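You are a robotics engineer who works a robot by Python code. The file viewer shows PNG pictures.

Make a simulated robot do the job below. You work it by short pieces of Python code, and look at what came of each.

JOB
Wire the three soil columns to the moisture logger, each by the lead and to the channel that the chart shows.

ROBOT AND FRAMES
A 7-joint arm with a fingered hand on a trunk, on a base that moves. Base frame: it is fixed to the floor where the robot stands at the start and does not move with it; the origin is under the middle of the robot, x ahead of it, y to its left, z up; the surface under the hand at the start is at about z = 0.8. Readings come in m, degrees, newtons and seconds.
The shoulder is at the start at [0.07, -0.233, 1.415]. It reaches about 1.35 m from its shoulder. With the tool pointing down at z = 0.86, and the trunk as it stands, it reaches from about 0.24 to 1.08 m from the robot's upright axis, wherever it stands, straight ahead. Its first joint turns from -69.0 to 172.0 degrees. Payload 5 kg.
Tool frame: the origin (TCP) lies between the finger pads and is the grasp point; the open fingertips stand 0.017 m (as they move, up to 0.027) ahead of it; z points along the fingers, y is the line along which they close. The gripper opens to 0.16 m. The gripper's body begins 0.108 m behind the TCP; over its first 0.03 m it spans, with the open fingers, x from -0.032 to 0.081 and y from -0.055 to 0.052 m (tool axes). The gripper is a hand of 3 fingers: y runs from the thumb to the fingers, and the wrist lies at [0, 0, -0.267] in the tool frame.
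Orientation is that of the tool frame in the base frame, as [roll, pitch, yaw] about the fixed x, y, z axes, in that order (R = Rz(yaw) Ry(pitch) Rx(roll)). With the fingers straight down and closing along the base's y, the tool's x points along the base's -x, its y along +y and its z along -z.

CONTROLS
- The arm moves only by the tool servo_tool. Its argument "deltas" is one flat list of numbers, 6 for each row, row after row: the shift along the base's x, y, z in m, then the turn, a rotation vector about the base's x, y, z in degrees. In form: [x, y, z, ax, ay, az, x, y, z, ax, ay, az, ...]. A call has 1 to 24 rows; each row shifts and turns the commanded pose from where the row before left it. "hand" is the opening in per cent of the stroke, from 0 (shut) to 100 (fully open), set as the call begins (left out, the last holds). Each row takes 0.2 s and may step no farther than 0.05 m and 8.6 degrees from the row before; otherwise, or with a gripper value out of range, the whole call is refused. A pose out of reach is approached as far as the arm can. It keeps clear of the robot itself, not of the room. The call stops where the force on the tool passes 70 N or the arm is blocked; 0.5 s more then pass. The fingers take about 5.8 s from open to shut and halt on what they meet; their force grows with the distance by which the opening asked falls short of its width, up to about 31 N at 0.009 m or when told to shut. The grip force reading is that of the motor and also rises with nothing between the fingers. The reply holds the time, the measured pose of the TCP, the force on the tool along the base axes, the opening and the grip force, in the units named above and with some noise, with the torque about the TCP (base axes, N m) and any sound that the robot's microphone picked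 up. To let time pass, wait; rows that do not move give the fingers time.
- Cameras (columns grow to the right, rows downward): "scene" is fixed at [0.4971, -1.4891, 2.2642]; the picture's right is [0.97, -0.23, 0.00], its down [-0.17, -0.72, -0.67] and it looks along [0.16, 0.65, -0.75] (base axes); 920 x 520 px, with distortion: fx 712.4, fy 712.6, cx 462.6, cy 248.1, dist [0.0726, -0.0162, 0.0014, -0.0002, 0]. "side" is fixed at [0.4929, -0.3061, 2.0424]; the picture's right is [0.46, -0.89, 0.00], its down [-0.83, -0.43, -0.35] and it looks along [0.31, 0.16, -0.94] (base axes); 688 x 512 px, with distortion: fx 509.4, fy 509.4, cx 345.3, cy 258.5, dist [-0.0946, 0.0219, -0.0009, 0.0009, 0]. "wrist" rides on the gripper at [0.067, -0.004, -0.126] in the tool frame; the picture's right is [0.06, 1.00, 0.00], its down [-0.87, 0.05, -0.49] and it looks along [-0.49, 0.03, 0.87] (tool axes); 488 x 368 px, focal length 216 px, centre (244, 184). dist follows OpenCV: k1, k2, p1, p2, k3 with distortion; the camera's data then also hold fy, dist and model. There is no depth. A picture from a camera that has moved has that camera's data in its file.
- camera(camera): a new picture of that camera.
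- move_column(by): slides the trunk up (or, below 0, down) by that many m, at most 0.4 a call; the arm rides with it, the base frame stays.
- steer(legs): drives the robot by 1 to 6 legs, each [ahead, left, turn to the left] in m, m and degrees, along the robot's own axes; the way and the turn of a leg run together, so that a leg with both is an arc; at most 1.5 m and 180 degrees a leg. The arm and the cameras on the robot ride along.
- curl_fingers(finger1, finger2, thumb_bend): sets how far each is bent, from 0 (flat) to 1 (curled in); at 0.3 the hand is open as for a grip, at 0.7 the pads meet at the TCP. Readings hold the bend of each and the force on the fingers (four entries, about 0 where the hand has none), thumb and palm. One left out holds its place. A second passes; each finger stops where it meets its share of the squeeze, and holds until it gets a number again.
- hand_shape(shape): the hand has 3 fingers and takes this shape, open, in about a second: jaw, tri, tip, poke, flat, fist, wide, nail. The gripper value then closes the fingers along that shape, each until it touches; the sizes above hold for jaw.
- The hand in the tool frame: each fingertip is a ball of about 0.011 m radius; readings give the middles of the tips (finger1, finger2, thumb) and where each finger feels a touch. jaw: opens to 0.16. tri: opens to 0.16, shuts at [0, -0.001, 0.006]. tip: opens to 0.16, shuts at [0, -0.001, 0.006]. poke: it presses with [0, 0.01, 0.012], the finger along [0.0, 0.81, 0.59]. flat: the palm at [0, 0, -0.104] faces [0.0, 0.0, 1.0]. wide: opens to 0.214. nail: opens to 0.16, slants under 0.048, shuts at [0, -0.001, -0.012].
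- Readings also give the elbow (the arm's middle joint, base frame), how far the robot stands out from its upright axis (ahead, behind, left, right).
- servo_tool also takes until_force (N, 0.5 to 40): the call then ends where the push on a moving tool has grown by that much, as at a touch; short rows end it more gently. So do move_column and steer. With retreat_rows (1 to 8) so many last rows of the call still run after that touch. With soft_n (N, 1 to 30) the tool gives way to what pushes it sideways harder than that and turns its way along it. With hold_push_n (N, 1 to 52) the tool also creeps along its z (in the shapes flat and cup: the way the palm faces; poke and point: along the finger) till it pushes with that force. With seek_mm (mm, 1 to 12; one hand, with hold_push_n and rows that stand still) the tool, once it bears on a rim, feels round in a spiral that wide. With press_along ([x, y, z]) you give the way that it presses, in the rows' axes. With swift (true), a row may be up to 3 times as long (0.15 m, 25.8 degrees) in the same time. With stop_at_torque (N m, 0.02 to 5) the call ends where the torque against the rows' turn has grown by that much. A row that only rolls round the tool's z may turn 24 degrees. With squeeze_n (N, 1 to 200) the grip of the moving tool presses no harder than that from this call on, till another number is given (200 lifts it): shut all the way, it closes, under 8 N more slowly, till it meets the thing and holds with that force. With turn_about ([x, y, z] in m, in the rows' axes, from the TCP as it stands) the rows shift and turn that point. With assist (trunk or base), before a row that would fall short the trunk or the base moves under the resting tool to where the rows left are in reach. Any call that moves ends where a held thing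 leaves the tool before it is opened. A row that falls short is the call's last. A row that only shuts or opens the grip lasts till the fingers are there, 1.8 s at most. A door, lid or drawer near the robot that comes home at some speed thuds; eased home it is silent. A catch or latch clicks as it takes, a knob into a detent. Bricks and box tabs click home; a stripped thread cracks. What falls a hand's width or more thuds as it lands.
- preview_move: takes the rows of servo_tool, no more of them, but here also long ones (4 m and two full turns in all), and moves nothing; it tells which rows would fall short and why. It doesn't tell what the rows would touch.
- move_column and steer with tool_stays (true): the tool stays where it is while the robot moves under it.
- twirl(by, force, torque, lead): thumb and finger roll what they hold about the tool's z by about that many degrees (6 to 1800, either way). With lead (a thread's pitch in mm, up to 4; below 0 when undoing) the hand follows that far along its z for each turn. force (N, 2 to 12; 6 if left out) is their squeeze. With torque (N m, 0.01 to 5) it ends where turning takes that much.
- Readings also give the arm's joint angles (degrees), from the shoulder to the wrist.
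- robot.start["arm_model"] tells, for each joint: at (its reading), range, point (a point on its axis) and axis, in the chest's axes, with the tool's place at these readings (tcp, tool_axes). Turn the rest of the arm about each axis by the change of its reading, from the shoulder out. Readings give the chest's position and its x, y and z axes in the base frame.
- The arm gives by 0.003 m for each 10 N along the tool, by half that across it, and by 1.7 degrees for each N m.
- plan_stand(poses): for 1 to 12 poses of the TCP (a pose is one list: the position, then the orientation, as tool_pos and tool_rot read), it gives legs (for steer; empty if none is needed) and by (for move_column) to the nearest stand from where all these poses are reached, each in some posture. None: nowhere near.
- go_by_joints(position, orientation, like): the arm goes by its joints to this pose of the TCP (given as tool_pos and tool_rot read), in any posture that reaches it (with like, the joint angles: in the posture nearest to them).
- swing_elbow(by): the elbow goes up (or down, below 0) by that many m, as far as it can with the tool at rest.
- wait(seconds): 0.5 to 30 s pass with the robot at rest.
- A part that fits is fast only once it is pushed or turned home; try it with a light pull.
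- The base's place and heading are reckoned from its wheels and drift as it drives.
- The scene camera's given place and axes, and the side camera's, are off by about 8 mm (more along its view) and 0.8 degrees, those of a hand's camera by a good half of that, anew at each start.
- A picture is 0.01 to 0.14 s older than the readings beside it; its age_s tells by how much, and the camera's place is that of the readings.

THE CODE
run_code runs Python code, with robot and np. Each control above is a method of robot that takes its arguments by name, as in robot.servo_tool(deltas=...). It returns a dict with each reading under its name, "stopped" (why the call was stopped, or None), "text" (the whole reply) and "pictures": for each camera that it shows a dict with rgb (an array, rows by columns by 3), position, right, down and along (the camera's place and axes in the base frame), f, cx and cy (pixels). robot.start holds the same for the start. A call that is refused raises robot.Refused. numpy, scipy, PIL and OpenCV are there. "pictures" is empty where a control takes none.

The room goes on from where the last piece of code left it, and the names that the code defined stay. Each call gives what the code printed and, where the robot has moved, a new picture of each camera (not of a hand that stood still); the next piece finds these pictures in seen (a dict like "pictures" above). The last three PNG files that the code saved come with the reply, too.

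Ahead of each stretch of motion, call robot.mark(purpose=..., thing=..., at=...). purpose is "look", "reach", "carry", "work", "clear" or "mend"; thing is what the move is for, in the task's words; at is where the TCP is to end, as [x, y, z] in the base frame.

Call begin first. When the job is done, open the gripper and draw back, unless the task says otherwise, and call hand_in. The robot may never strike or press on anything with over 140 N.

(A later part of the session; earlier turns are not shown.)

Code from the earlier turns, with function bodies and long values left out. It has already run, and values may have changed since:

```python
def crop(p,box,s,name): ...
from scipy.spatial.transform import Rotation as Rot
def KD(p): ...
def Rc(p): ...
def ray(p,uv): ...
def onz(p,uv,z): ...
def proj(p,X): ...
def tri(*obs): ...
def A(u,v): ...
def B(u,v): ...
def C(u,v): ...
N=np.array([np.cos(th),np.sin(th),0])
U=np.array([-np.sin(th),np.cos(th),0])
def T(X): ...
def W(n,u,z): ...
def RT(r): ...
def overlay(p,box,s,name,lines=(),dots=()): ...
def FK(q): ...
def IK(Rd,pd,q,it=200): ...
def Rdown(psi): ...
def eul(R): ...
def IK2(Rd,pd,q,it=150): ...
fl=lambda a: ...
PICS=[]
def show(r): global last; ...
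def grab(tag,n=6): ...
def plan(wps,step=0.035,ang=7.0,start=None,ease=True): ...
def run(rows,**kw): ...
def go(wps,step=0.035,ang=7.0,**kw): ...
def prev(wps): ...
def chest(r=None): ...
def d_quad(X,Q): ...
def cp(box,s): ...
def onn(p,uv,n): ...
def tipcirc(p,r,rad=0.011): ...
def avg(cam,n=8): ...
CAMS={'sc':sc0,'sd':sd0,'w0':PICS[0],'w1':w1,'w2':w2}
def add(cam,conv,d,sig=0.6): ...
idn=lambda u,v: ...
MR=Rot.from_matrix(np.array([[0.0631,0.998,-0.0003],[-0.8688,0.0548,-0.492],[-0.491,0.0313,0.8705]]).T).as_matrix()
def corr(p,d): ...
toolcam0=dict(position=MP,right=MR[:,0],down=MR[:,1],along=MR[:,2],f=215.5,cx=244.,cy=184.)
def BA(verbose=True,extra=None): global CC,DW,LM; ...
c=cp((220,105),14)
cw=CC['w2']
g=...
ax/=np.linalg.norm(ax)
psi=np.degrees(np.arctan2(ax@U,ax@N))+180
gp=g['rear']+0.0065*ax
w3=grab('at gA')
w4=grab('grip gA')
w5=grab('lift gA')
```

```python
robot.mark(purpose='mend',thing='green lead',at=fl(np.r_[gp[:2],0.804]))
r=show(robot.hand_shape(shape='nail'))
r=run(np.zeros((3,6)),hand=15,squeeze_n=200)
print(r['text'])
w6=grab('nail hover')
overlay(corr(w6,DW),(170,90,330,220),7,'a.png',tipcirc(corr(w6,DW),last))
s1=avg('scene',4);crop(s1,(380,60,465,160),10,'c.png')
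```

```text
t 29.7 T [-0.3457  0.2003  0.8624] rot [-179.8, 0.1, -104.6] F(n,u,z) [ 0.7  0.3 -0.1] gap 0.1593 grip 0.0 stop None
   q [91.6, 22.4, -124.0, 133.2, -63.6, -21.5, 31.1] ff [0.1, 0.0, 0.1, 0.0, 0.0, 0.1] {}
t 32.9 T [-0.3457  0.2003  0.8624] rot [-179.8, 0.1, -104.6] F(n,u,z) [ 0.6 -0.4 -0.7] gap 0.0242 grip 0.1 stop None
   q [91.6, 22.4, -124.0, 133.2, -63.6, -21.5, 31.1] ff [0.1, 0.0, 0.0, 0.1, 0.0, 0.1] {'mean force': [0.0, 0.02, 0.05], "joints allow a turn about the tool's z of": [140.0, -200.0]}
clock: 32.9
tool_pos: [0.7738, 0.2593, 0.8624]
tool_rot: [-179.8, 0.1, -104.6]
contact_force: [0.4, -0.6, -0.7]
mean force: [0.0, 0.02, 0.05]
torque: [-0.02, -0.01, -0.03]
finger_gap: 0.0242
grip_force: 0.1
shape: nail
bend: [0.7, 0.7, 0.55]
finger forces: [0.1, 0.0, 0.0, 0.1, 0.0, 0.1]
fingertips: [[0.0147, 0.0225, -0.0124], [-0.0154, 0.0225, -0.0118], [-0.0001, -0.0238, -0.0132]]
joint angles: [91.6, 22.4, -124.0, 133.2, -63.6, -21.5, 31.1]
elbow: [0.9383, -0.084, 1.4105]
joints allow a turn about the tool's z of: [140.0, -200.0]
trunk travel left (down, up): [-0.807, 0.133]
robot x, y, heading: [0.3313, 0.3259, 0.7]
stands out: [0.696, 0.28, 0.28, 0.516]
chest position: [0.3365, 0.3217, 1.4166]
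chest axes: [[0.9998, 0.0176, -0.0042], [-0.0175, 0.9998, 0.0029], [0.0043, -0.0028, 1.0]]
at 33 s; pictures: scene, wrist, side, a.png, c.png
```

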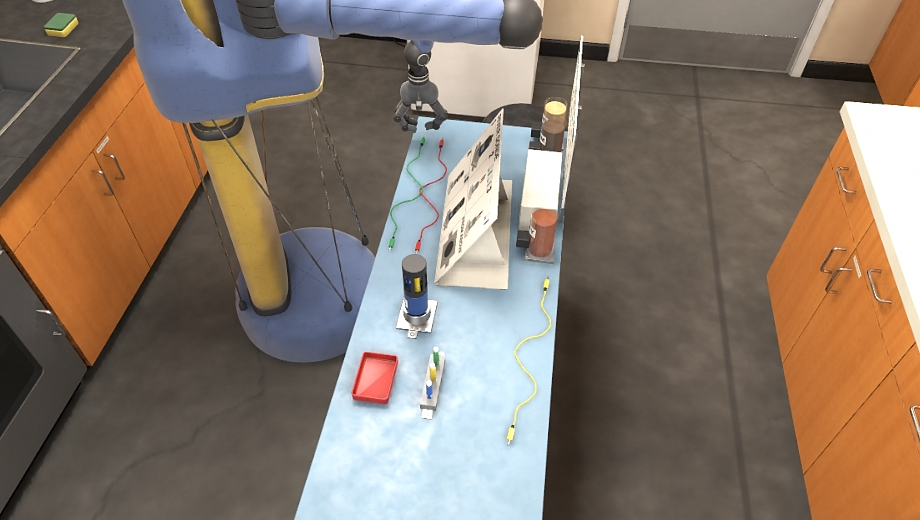

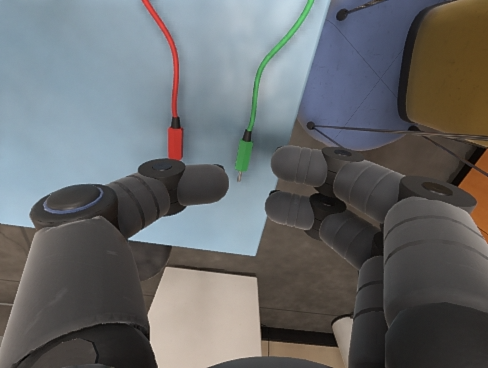

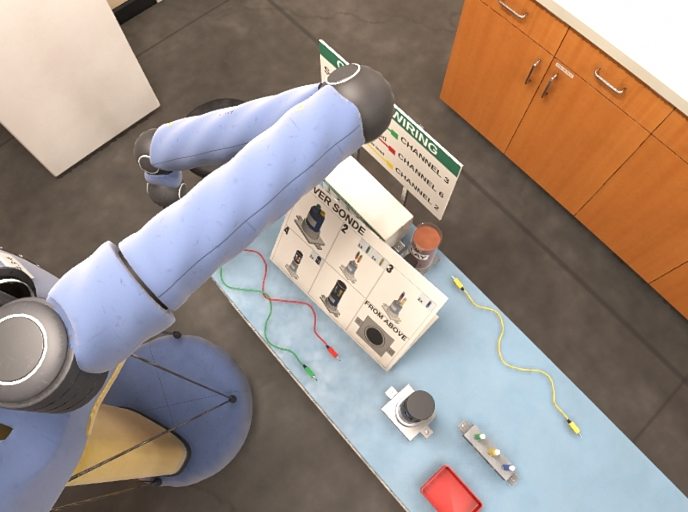

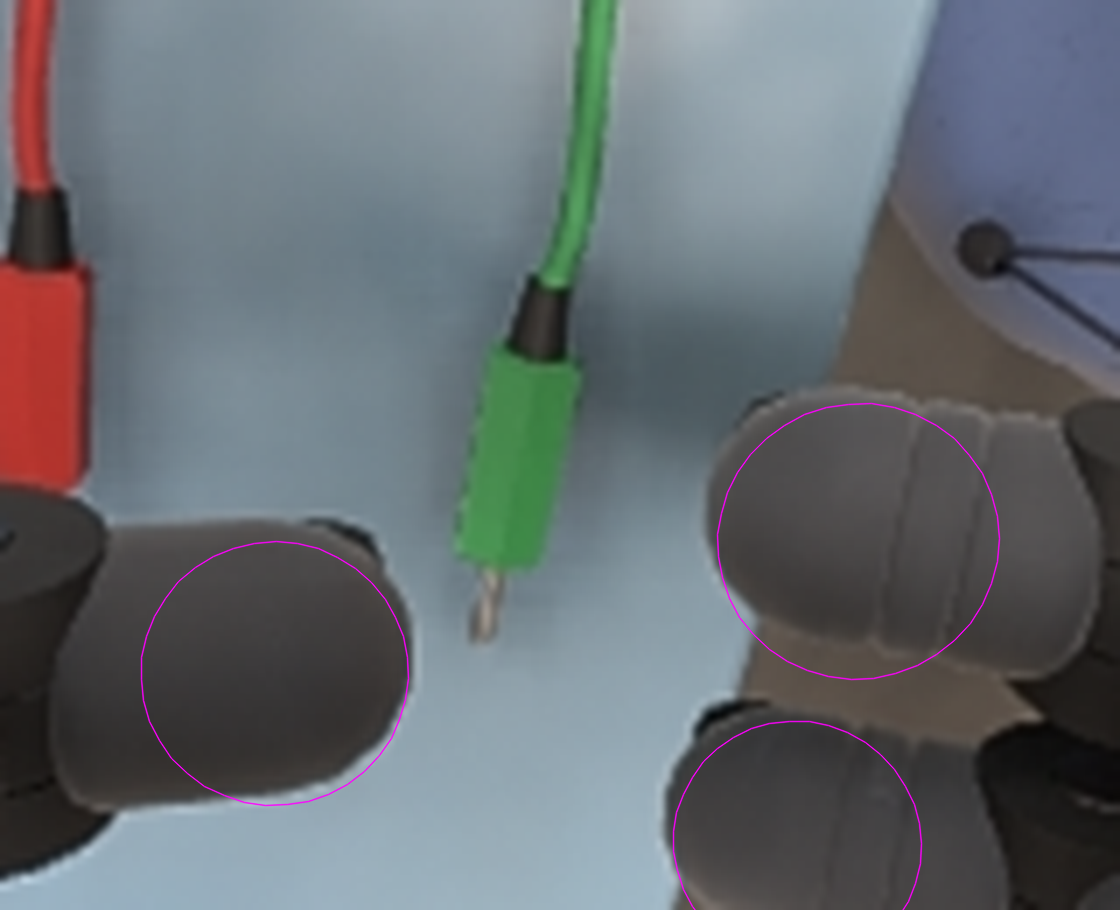

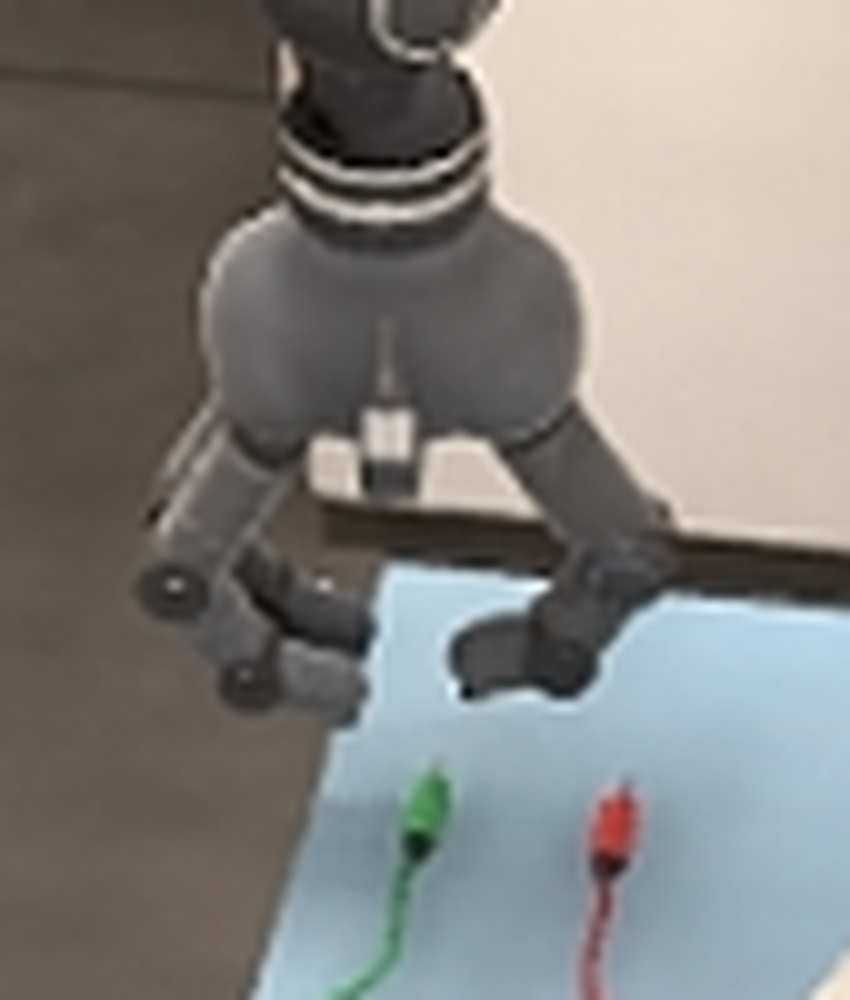

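```python
TC=corr(toolcam0,DW)
def onx(uv,x):
    o,d=ray(TC,uv);return o+d*(x-o[0])/d[0]
for k,(uv,x) in {'th dist':((162,167),0.013),'f1 dist':((343,154),0.027),'th mid':((70,198),0.015),'f1 mid':((437,187),0.029),'f2 dist':((324,198),-0.003)}.items(): print(k,onx(uv,x))
cw=corr(w6,DW);c=cp((170,90),7)
g={k:onz(cw,c(*uv),0.8055) for k,uv in {'boot':(552,282),'rear':(536,352),'front':(499,557),'tip':(482,643)}.items()}
for k,v in g.items(): print(k,T(v))
ax=g['tip']-g['boot'];print(np.linalg.norm(ax));ax/=np.linalg.norm(ax);psi=np.degrees(np.arctan2(ax@U,ax@N))+180;print(psi)
print('red',T(onz(cw,(175.3,143),.8055)))
crop(w6,(0,110,488,330),3,'a.png')
```

```text
th dist [ 0.013  -0.0461 -0.0224]
f1 dist [ 0.027   0.0439 -0.0243]
th mid [ 0.015 -0.068 -0.057]
f1 mid [ 0.029   0.0635 -0.0577]
f2 dist [-0.003   0.0442 -0.0177]
boot [-0.3431  0.1854  0.8055]
rear [-0.3428  0.1942  0.8055]
front [-0.3434  0.2223  0.8055]
tip [-0.3435  0.2354  0.8055]
0.05000409753327584
270.50607140405606
red [-0.2834  0.2086  0.8055]
at 33 s; pictures: a.png
```

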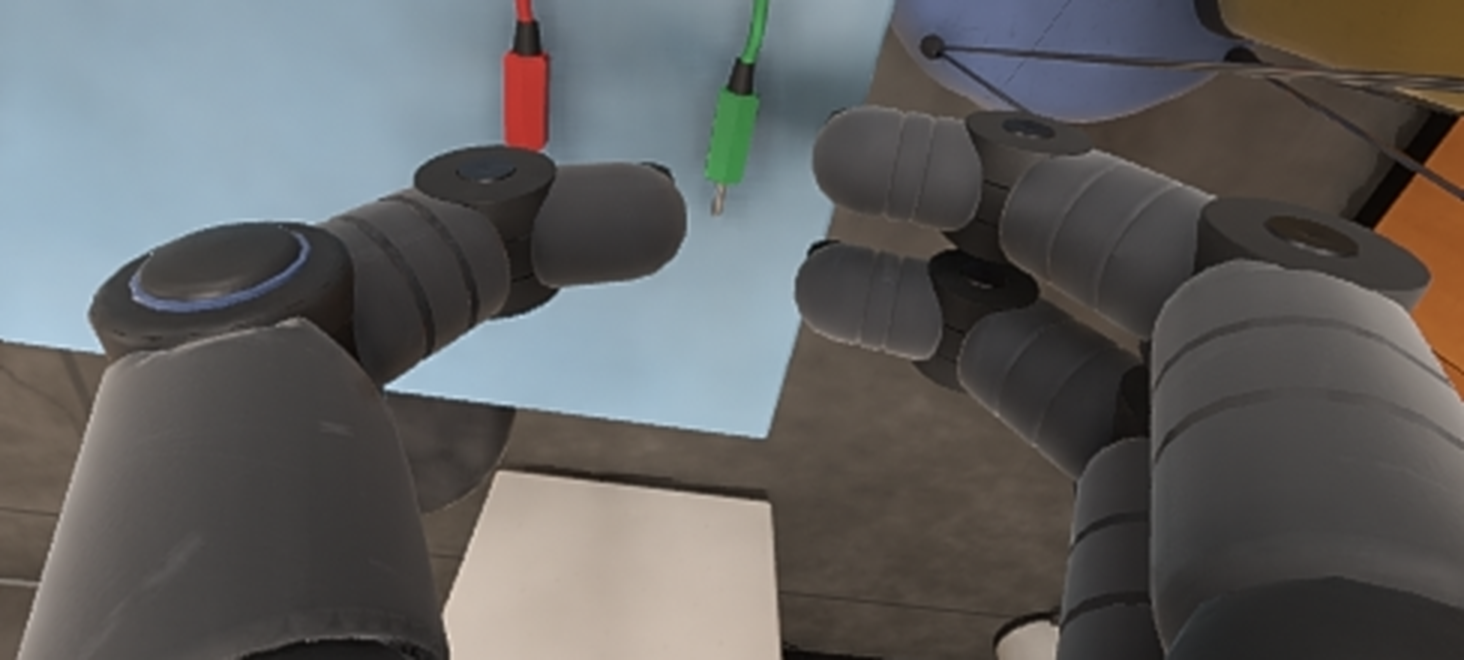

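```python
gp=g['front']-0.0245*ax
r=go([(np.r_[gp[:2],0.808],Rdown(psi))],step=0.015,hand=12.5)
r=go([(np.r_[gp[:2],0.795],Rdown(psi))],step=0.002,until_force=2.5)
w7=grab('nail at gA');print(last['fingertips'])
overlay(corr(w7,DW),(170,110,330,260),6,'a.png',tipcirc(corr(w7,DW),last))
```

```text
t 35.1 T [-0.3415  0.1966  0.8088] rot [-179.9, 0.1, -111.0] F(n,u,z) [ 0.8 -0.  -0.4] gap 0.0187 grip 0.1 stop None
   q [86.8, 22.8, -126.2, 128.9, -61.2, -25.3, 32.6] ff [0.0, 0.0, 0.1, 0.1, 0.1, 0.1] {"joints allow a turn about the tool's z of": [140.0, -200.0]}
t 37.3 T [-0.3427  0.1985  0.7994] rot [-179.9, 0.1, -111.0] F(n,u,z) [ 0.3  1.5 -0.3] gap 0.0188 grip 0.1 stop stopped in row 8: the force on the tool changed by as much as was asked; the commanded pose now lies on the row's line, as far along as the tool got
   q [85.8, 22.6, -126.4, 127.9, -60.9, -25.8, 31.8] ff [0.0, 0.0, 0.0, 0.1, 0.8, 0.1] {'touch': [None, None, [-0.0002, -0.0221, -0.0007]], "joints allow a turn about the tool's z of": [140.0, -200.0], 'stopped in row 8': "the force on the tool changed by as much as was asked; the commanded pose now lies on the row's line, as far along as the tool got"}
[[0.0149, 0.0201, -0.0121], [-0.0149, 0.0197, -0.012], [0.0, -0.0219, -0.0129]]
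at 37 s; pictures: scene, wrist, side, a.png
```

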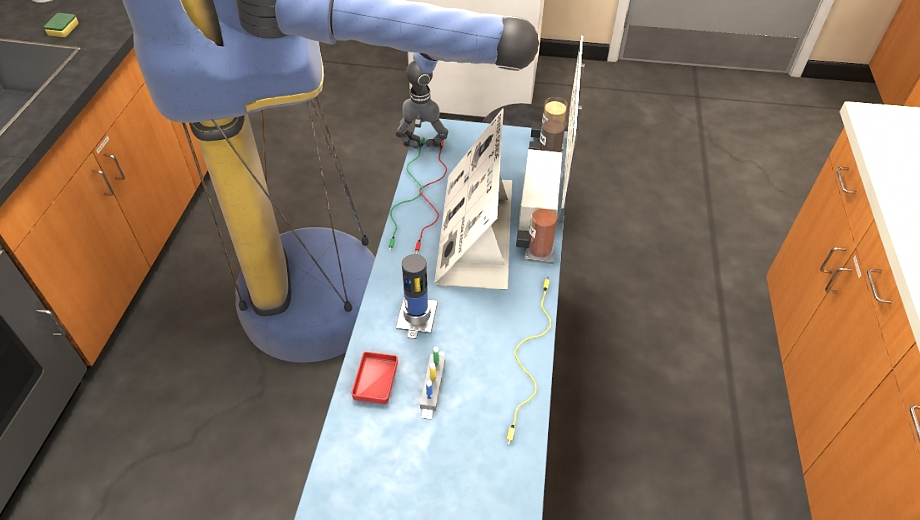

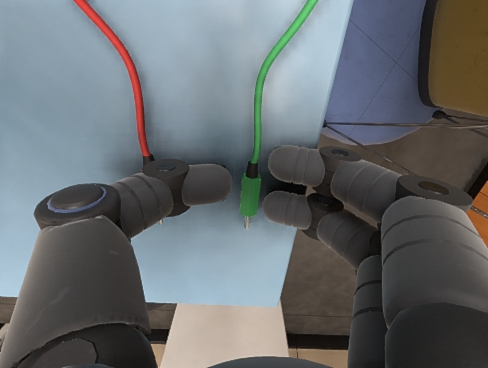

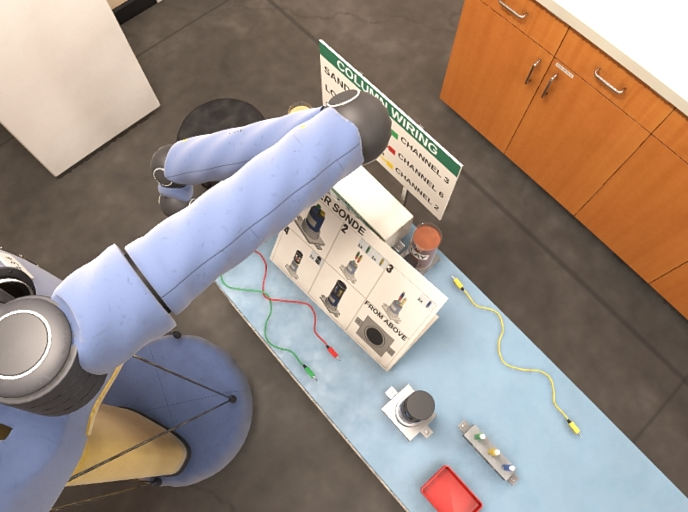

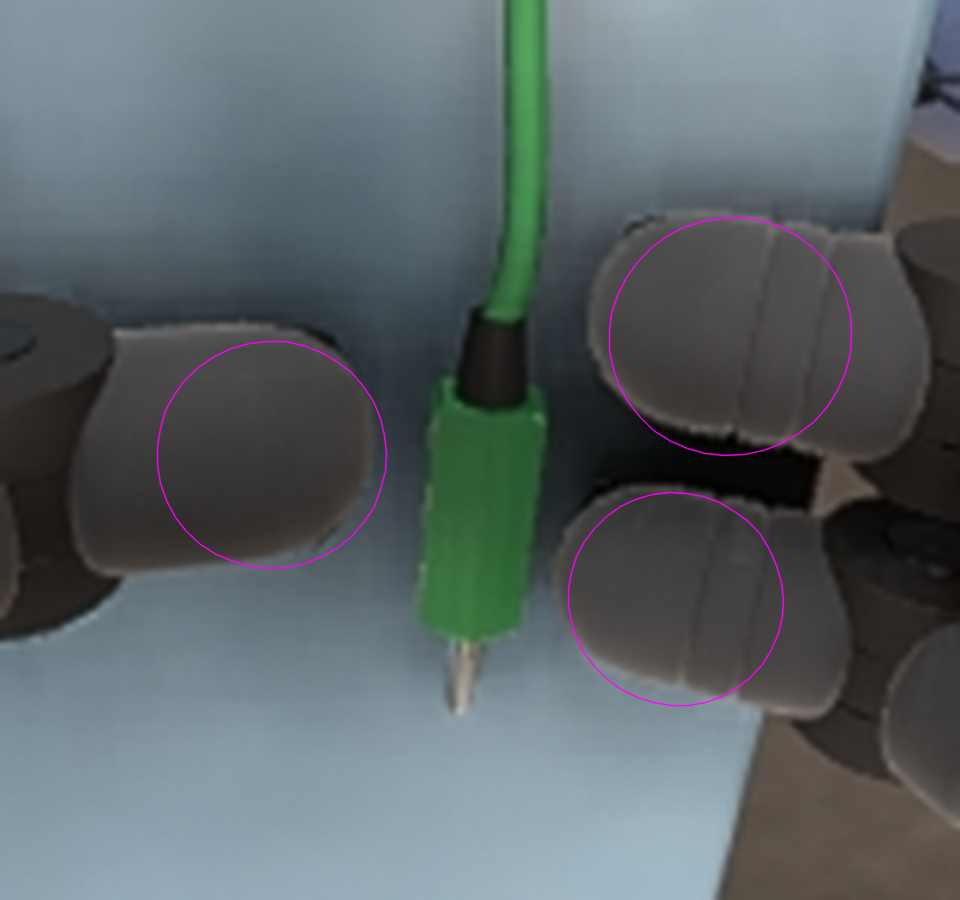

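```python
r=run(np.zeros((6,6)),hand=0,squeeze_n=5,hold_push_n=3)
w8=grab('nail grip gA');print(last['fingertips'],last['bend'])
crop(w8,(170,110,330,260),6,'a.png')
```

```text
t 39.8 T [-0.3424  0.1988  0.7993] rot [-179.9, 0.2, -111.0] F(n,u,z) [ 0.2 -0.5  3.3] gap 0.0053 grip 5.6 stop None
   q [85.8, 22.6, -126.3, 127.9, -60.8, -25.8, 31.7] ff [1.9, 2.3, 0.1, 0.0, 5.1, 0.0] {'mean force': [0.22, -0.35, 3.48], 'touch': [[0.0124, 0.0035, -0.0049], [-0.0167, 0.0089, -0.0067], [0.0008, -0.0078, -0.007]], "joints allow a turn about the tool's z of": [140.0, -200.0]}
[[0.0146, 0.0083, -0.0127], [-0.0149, 0.0153, -0.0122], [0.0002, -0.0161, -0.0128]] [0.75, 0.73, 0.59]
at 40 s; pictures: scene, wrist, side, a.png
```

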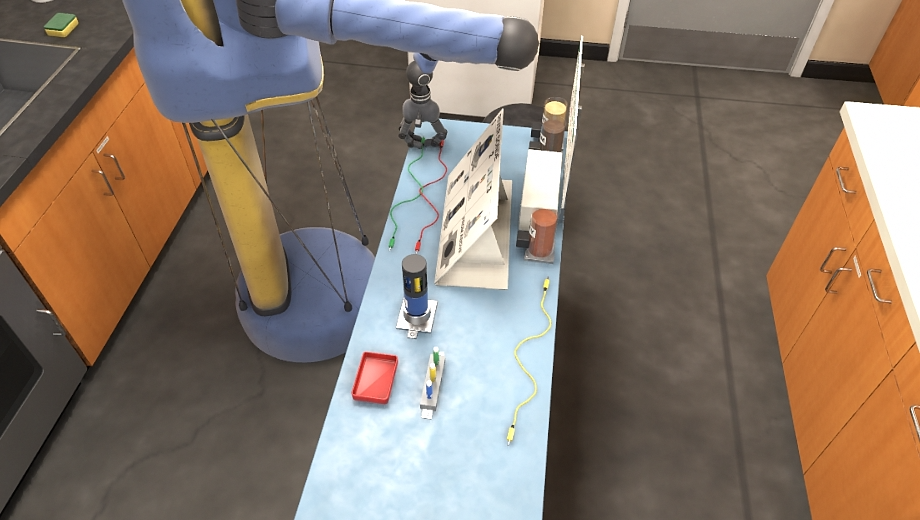

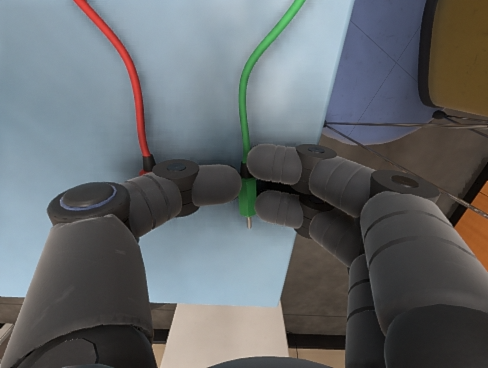

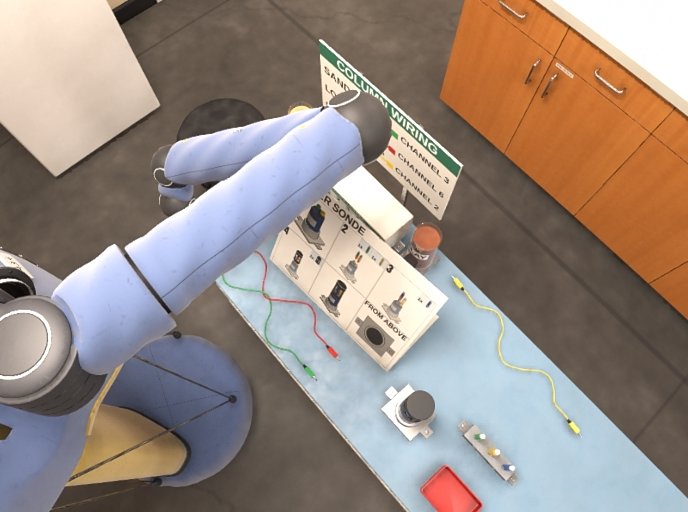

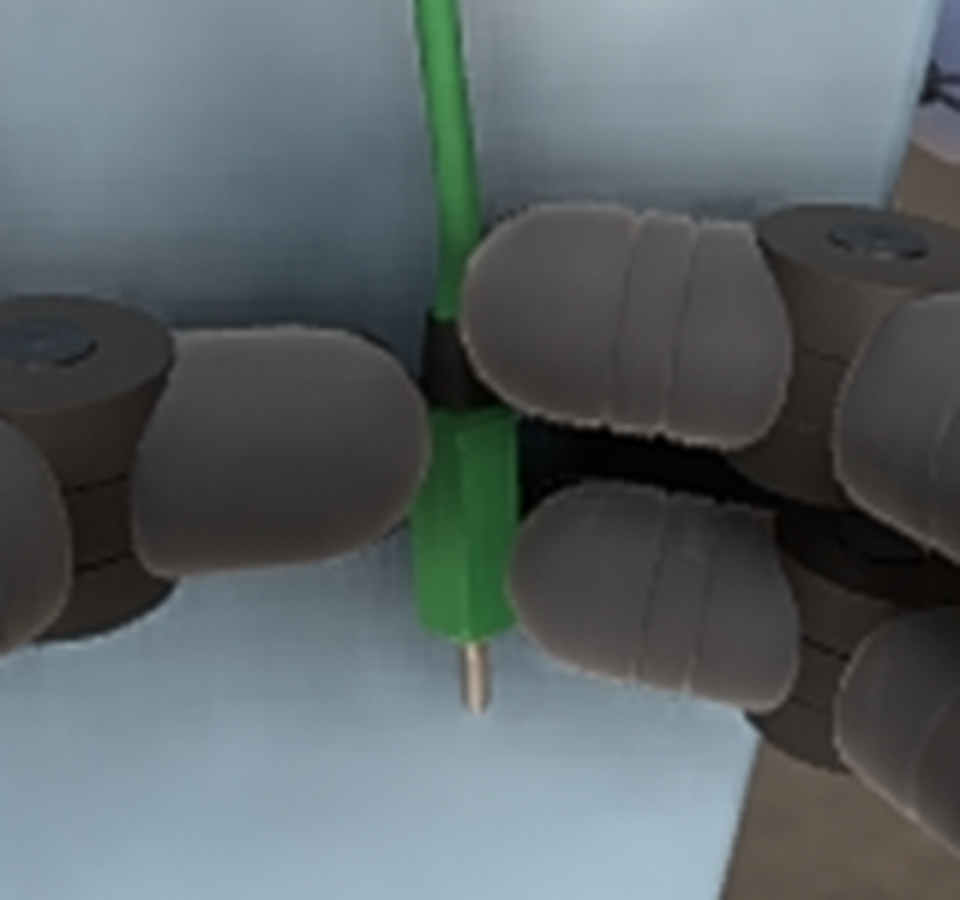

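```python
robot.mark(purpose='carry',thing='green lead',at=fl(W(-.04,.28,.84)))
r=run(np.array([[0,0,0.008,0,0,0]]*5))
w9=grab('lift gA');print(last['fingertips'],last['bend'])
crop(w9,(170,110,330,260),6,'a.png')
s1=avg('scene',4);crop(s1,(380,80,465,180),10,'c.png')
```

```text
t 41.3 T [-0.3418  0.1984  0.8378] rot [-179.9, 0.2, -111.0] F(n,u,z) [-0.2  0.2 -1.2] gap 0.0026 grip 4.7 stop None
   q [88.9, 23.1, -124.4, 131.1, -63.2, -23.2, 34.7] ff [1.6, 1.3, 0.0, 0.0, 3.4, 0.1] {'touch': [[0.0102, 0.0002, -0.0034], [-0.0178, 0.0054, -0.0049], [0.0016, -0.006, -0.0059]], "joints allow a turn about the tool's z of": [140.0, -210.0]}
[[0.0149, 0.0081, -0.0104], [-0.0148, 0.0144, -0.0115], [0.0004, -0.0147, -0.0128]] [0.75, 0.73, 0.6]
at 41 s; pictures: scene, wrist, side, a.png, c.png
```

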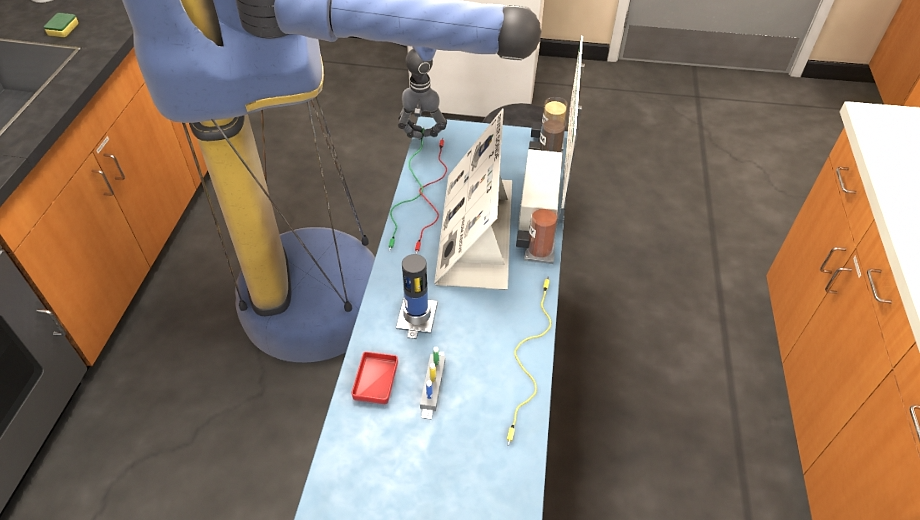

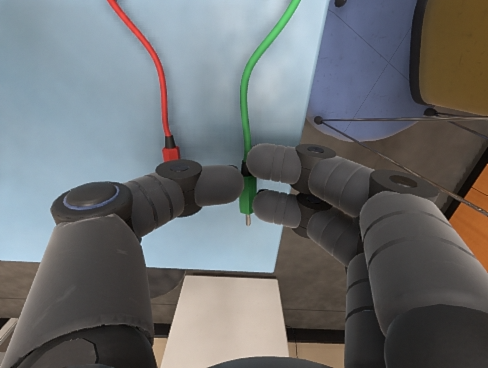

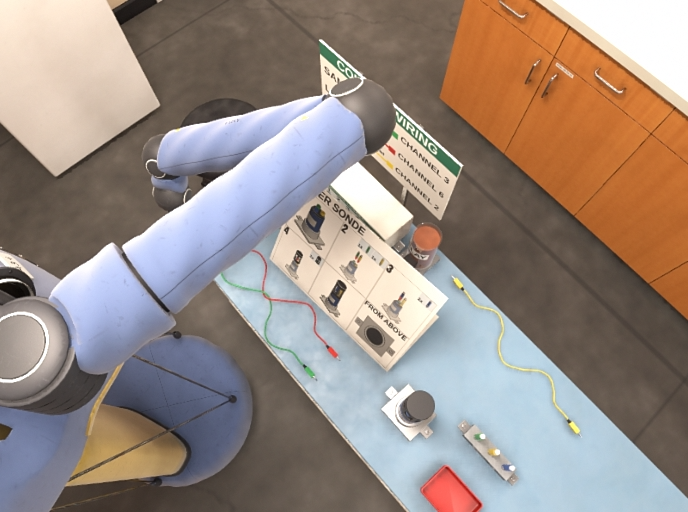

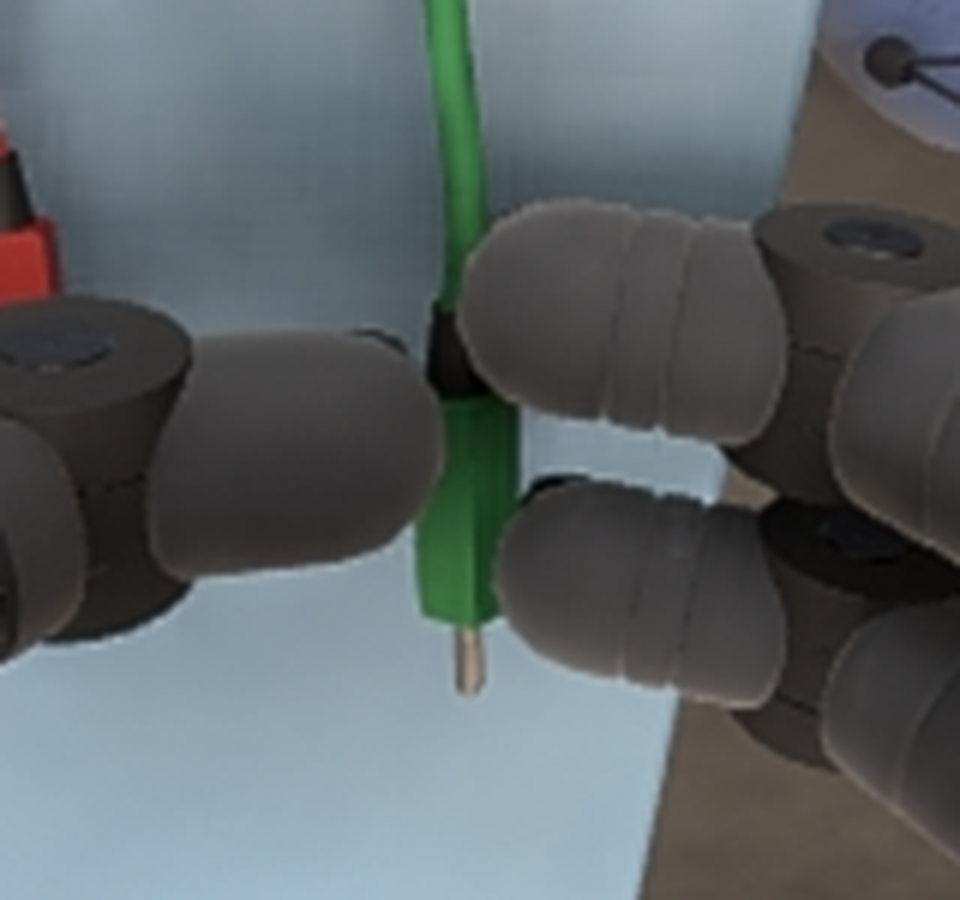

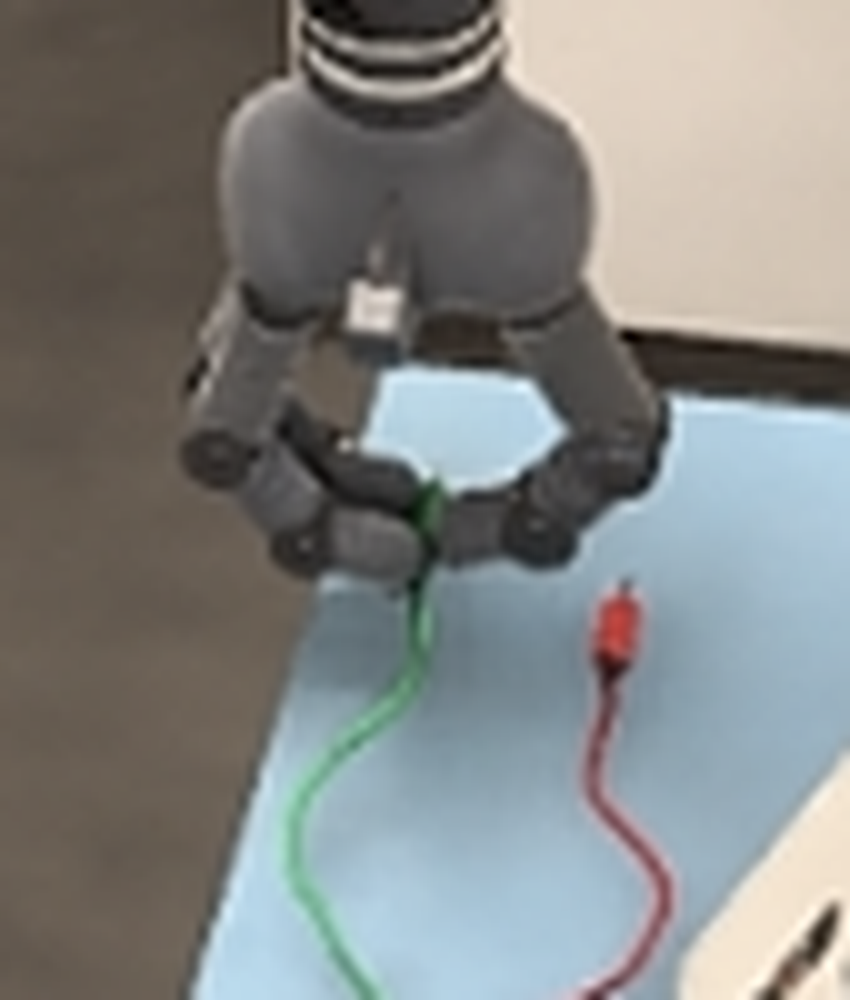

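```python
r=go([(W(-.27,.235,.885),Rdown(240)),(W(-.115,.272,.865),Rdown(180))],step=0.025,ang=8)
w10=grab('to sand');print(last['fingertips'],last['bend'])
crop(w10,(170,110,330,260),6,'a.png')
crop(w10,(120,200,360,368),5,'b.png')
s1=avg('scene',4);crop(s1,(470,70,580,170),10,'c.png')
```

```text
t 44.8 T [-0.1159  0.2708  0.8651] rot [179.8, -0.3, 158.2] F(n,u,z) [-0.7  0.4 -0.1] gap 0.0026 grip 5.1 stop None
   q [90.6, 28.4, -115.0, 106.6, -65.9, -6.4, 99.5] ff [1.7, 1.6, 0.0, 0.0, 3.6, 0.0] {'touch': [[0.0103, -0.0002, -0.0039], [-0.0178, 0.0063, -0.0045], [0.0013, -0.0064, -0.006]], "joints allow a turn about the tool's z of": [70.0, -280.0]}
[[0.0149, 0.0081, -0.0104], [-0.0148, 0.0144, -0.0115], [0.0004, -0.0147, -0.0128]] [0.75, 0.73, 0.6]
at 45 s; pictures: scene, wrist, side, a.png, b.png, c.png
```

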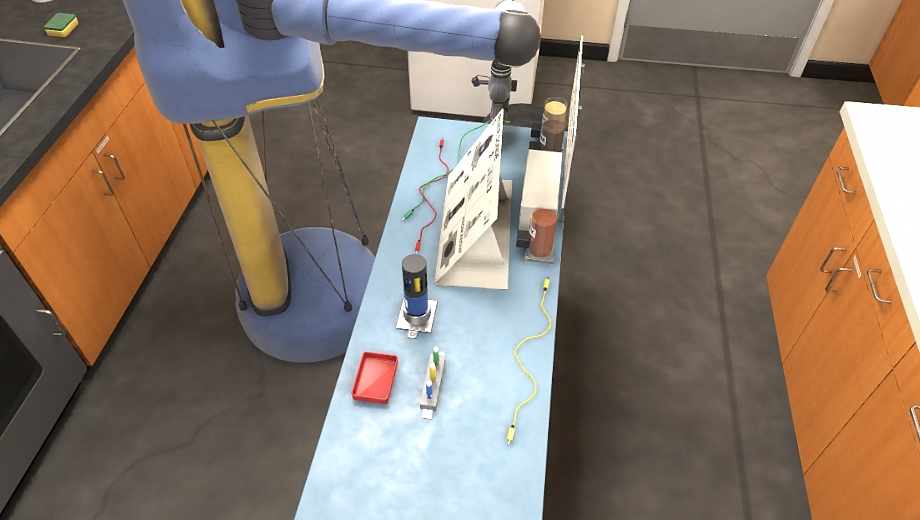

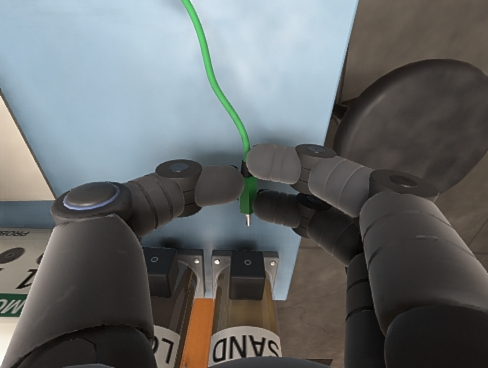

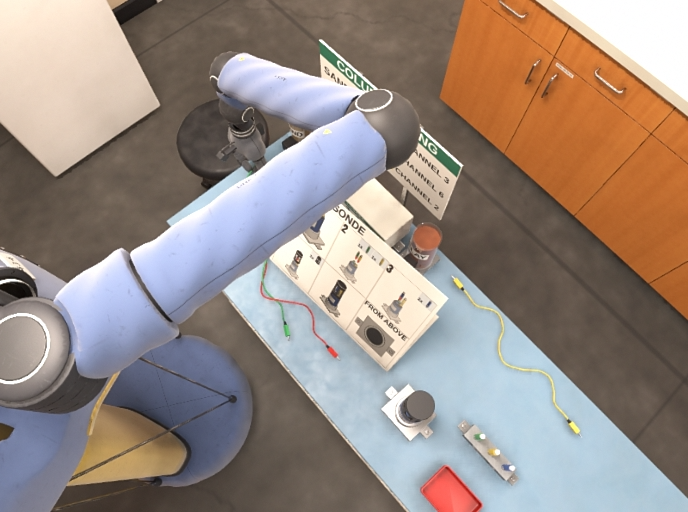

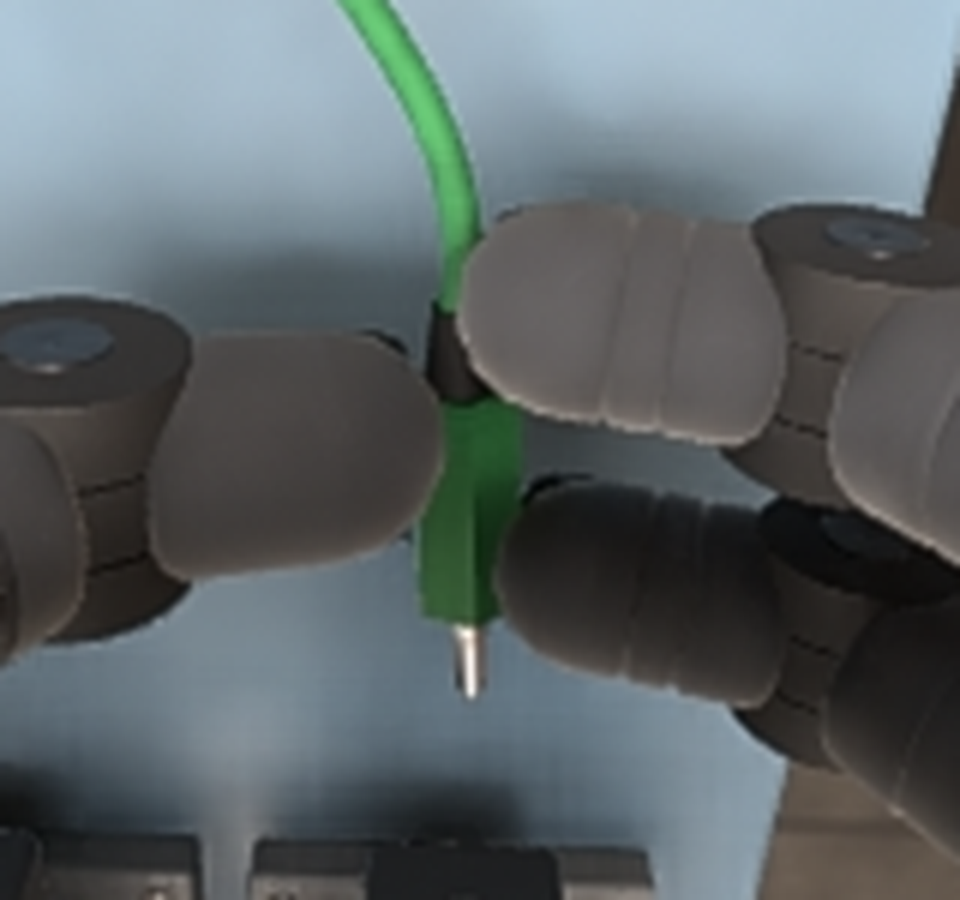

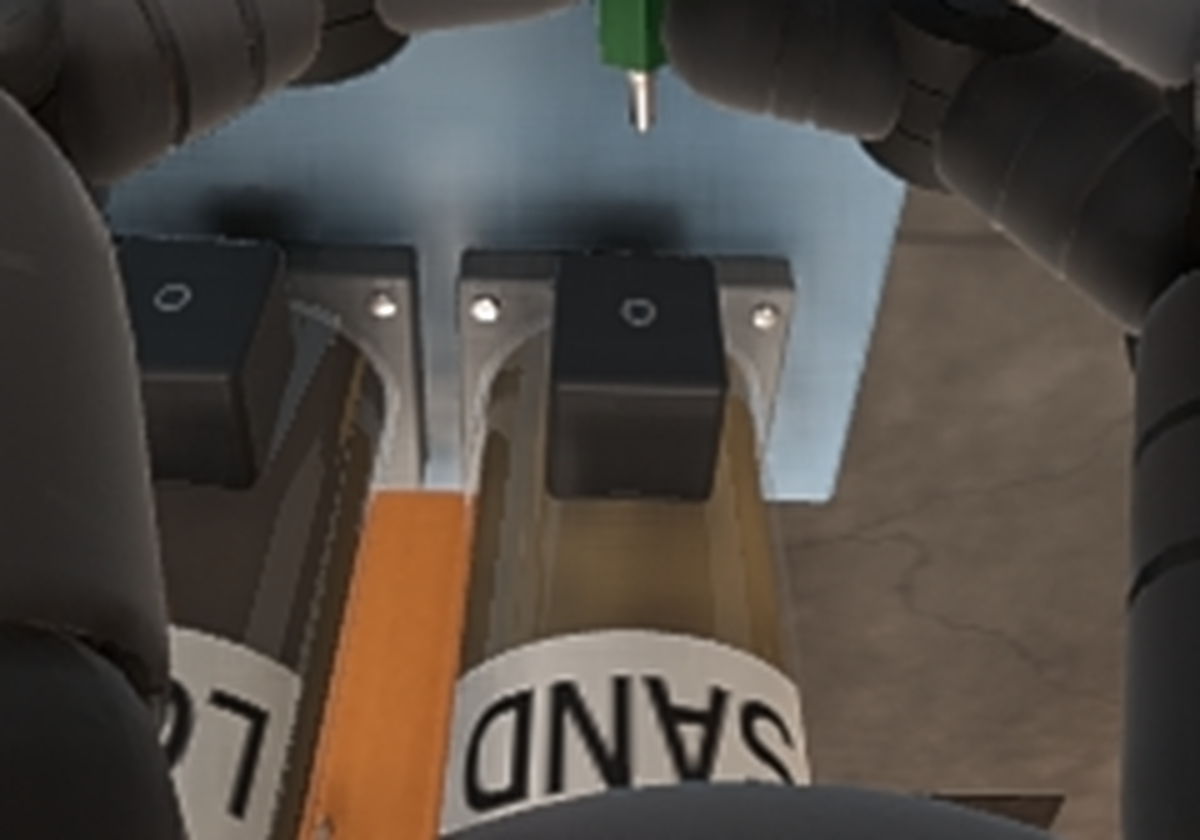

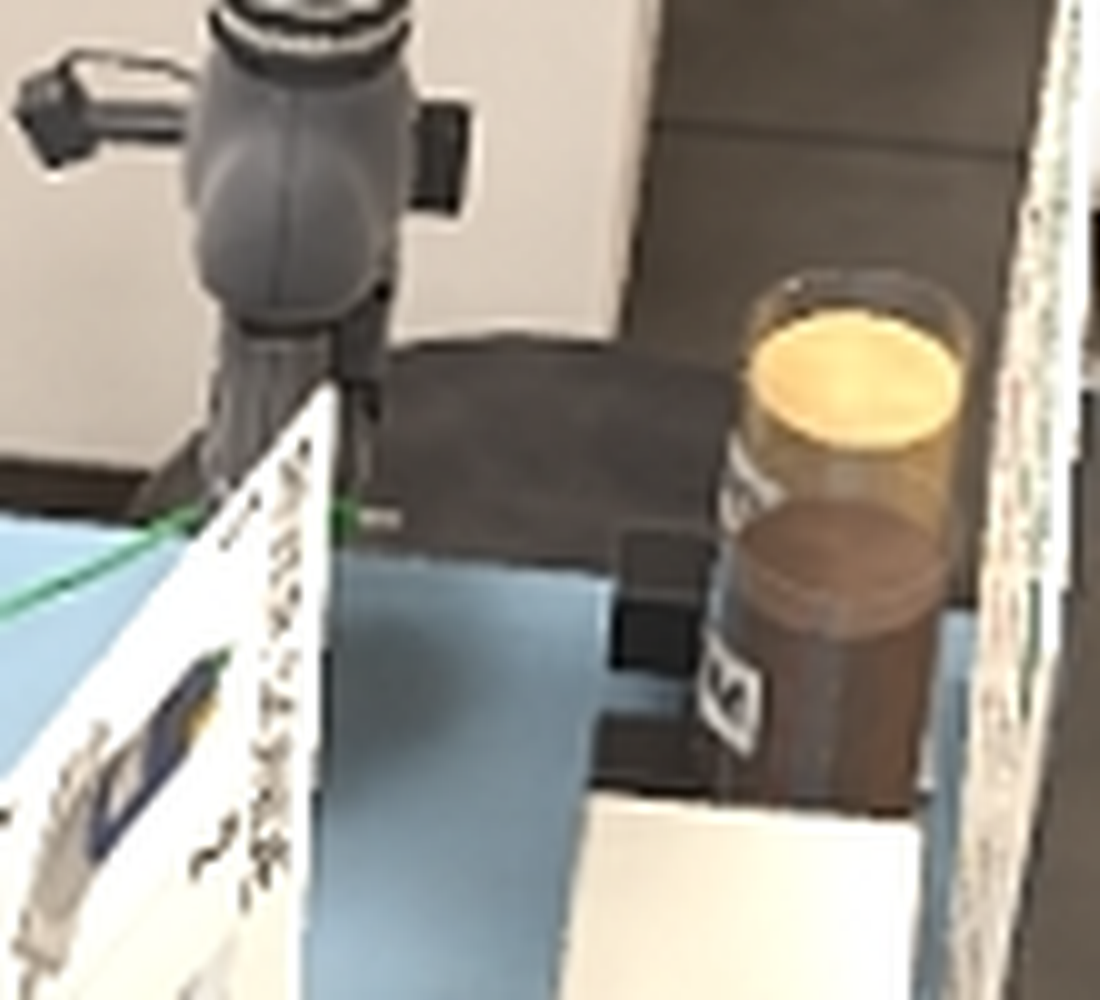

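```python
CAMS['w10']=w10
add('w10',cp((120,200),5),{'S sand':(638,312),'S loam':(172,297),'scr sR':(484,308),'scr sL':(765,315),'scr lL':(382,305)},0.4)
add('w1',cp((110,170),8),{'S sand':(970,441),'S loam':(701,354),'scr sR':(848,430),'scr sL':(1033,482),'scr lL':(783,407),'S ch1':(381,252),'S ch2':(252,209)},0.4)
add('w10',cp((170,110),6),{'pin10':(471,698)});add('sc',cp((470,70),10),{'pin10':(400,518)})
add('w10',idn,{'base LB':(55,200.5)})
BA(['S ','scr','pin','base'])
R,p=RT(last);print('pin in tool',R.T@(LM['pin10']-p))
for q_ in PICS:
    R,t_=RT(q_['read']);print(q_['tag'],R.T@(q_['position']-t_),np.degrees(Rot.from_matrix(MR.T@R.T@Rc(q_)).as_rotvec()))
crop(w10,(0,170,100,330),7,'a.png')
```

```text
dw [-0.0032  0.0015  0.0046  0.0036  0.0039 -0.0039] +- [0.0006 0.0006 0.0014 0.003  0.0026 0.0024] rms 0.5499417401928283
S loam [-0.0085  0.1881  0.8403] [0.0019 0.0019 0.0025] [('w10', 0.1), ('w1', 0.2)]
S sand [-0.0067  0.2776  0.8376] [0.0047 0.0015 0.0045] [('w10', 0.1), ('w1', 0.4)]
base LB [-0.0436  0.0795  0.8016] [0.001  0.0016 0.002 ] [('sc', 0.1), ('w1', 0.2), ('w10', 0.1)]
pin10 [-0.076   0.273   0.8663] [0.0018 0.0009 0.0025] [('w10', 0.0), ('sc', 0.1)]
scr lL [0.024  0.2213 0.8118] [0.0031 0.0021 0.0035] [('w10', 0.1), ('w1', 0.2)]
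scr sL [0.0176 0.3087 0.8157] [0.0061 0.0012 0.0056] [('w10', 0.0), ('w1', 0.0)]
scr sR [0.026  0.2445 0.8097] [0.0038 0.002  0.004 ] [('w10', 0.1), ('w1', 0.2)]
pin in tool [-0.0399  0.0023 -0.0014]
afterdrive [ 0.0653 -0.0044 -0.1257] [-0.0815 -0.0072  0.1067]
high [ 0.0657 -0.0043 -0.1277] [-0.0304 -0.0275 -0.0555]
hover gA [ 0.0661 -0.0066 -0.1261] [-0.0566  0.0893 -0.0029]
at gA [ 0.0676 -0.0052 -0.1255] [ 0.0838 -0.0936 -0.0242]
grip gA [ 0.0676 -0.0054 -0.1254] [ 0.0297 -0.101  -0.0265]
lift gA [ 0.0671 -0.0047 -0.1252] [ 0.0333 -0.0589  0.0117]
nail hover [ 0.0672 -0.0047 -0.1253] [-0.0632 -0.0637  0.006 ]
nail at gA [ 0.0662 -0.0064 -0.1247] [ 0.0948 -0.0083  0.0077]
nail grip gA [ 0.0661 -0.0064 -0.1248] [0.1752 0.0208 0.0052]
lift gA [ 0.0658 -0.0051 -0.1253] [ 0.1909  0.0807 -0.0832]
to sand [ 0.0647 -0.0044 -0.1244] [ 0.0712 -0.0902  0.0577]
at 45 s; pictures: a.png
```

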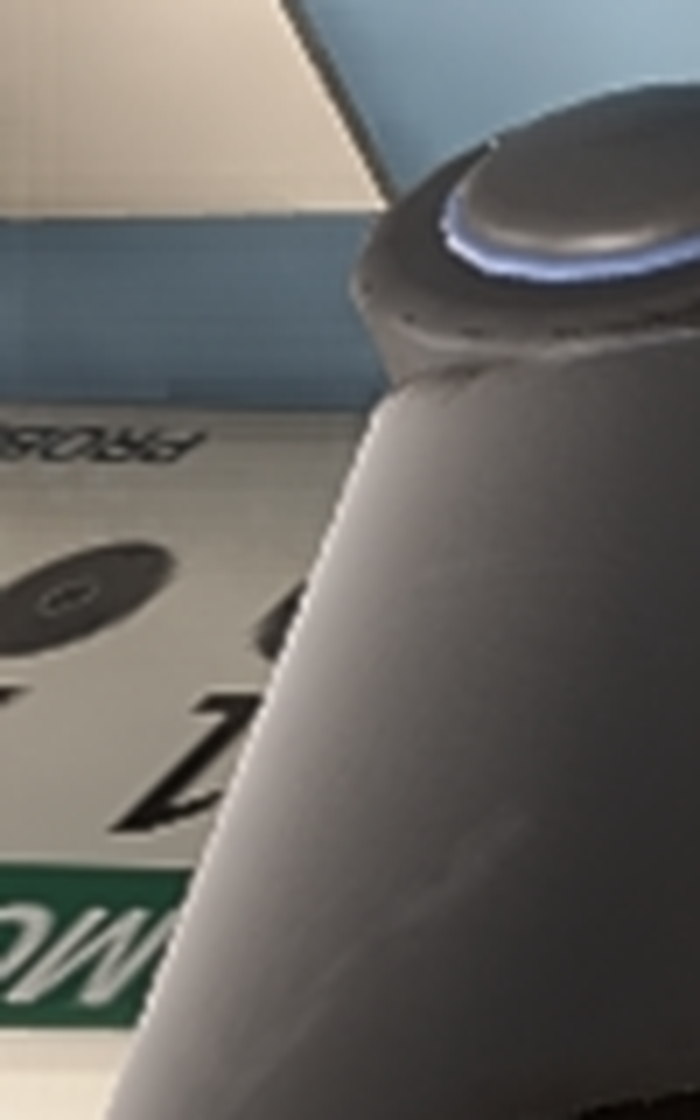

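```python
add('w10',cp((0,170),7),{'S ch2':(67,597)},0.4)
add('w10',cp((120,200),5),{'blk sTR':(552,383),'blk sTL':(727,390),'blk sBR':(559,253)},0.7)
add('sc',cp((470,70),10),{'blk sTR':(615,597),'blk sTL':(620,527),'blk sBR':(610,668)},0.7)
def ex(L):
    r=[(L['S sand'][2]-L['S loam'][2])/0.0005,(L['S sand'][2]-L['S ch2'][2])/0.002,(L['scr sR'][2]-L['scr sL'][2])/.0005,(L['scr sR'][2]-L['scr lL'][2])/.0005,(L['tablecorner'][2]-0.7997)/.001,(L['greenA'][2]-0.8055)/.001,(L['redA'][2]-0.8055)/.001,(L['gtip'][2]-0.8055)/.001]
    for k in ('blk sTR','blk sTL','blk sBR'): r.append((L[k]-L['S sand'])@N/0.001)
    return np.array(r)
BA(['S ','blk','pin','logger'],ex)
MP=np.array([0.0663,-0.0050,-0.1257]);toolcam0['position']=MP
TC=corr(toolcam0,DW)
c=cp((170,110),6)
for k,uv in {'tip':(471,698),'front':(467,622),'rear':(466,398),'boot':(458,308)}.items(): print(k,onz(TC,c(*uv),-0.0035))
print('before lift',onz(TC,c(478,714),-0.0062),onz(TC,c(463,405),-0.0062))
```

```text
dw [-0.0032  0.0015  0.0048  0.0033  0.0042 -0.0038] +- [0.0005 0.0006 0.0011 0.0028 0.0025 0.0023] rms 0.5430809763909514
S ch2 [-0.0059  0.0533  0.8399] [0.0011 0.0017 0.0017] [('w1', 0.2), ('w10', 0.1)]
S loam [-0.0072  0.1878  0.8389] [0.0013 0.0013 0.0018] [('w10', 0.1), ('w1', 0.3)]
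S sand [-0.008   0.2776  0.8388] [0.0014 0.0008 0.0017] [('w10', 0.2), ('w1', 0.5)]
blk sBR [-0.0079  0.2617  0.8243] [0.0015 0.0011 0.0021] [('w10', 0.2), ('sc', 0.7)]
blk sTL [-0.0081  0.2937  0.8558] [0.0016 0.001  0.0018] [('w10', 0.0), ('sc', 0.1)]
blk sTR [-0.0077  0.2618  0.8553] [0.0015 0.001  0.0018] [('w10', 0.1), ('sc', 0.5)]
logger BL [0.0921 0.1178 0.8968] [0.0018 0.0015 0.0023] [('sc', 0.1), ('sd', 0.3), ('w1', 0.2)]
logger BR [ 0.096  -0.1179  0.8939] [0.0023 0.0016 0.0037] [('sc', 0.5), ('sd', 0.5), ('w0', 0.2)]
logger FL [-0.0045  0.1158  0.8948] [0.0016 0.0013 0.0022] [('sc', 0.3), ('sd', 0.5), ('w1', 0.2)]
logger FR [-0.0024 -0.1184  0.891 ] [0.0019 0.0018 0.004 ] [('sc', 0.3), ('sd', 0.6), ('w0', 0.6)]
pin10 [-0.0762  0.2731  0.8664] [0.0017 0.0008 0.0022] [('w10', 0.0), ('sc', 0.0)]
tip [-0.0377  0.002  -0.0035]
front [-0.0266  0.0007 -0.0035]
rear [ 0.002  -0.0016 -0.0035]
boot [ 0.0119 -0.0032 -0.0035]
before lift [-0.0377  0.0028 -0.0062] [ 0.0025 -0.002  -0.0062]
at 45 s; pictures: none, as the robot has not moved
```

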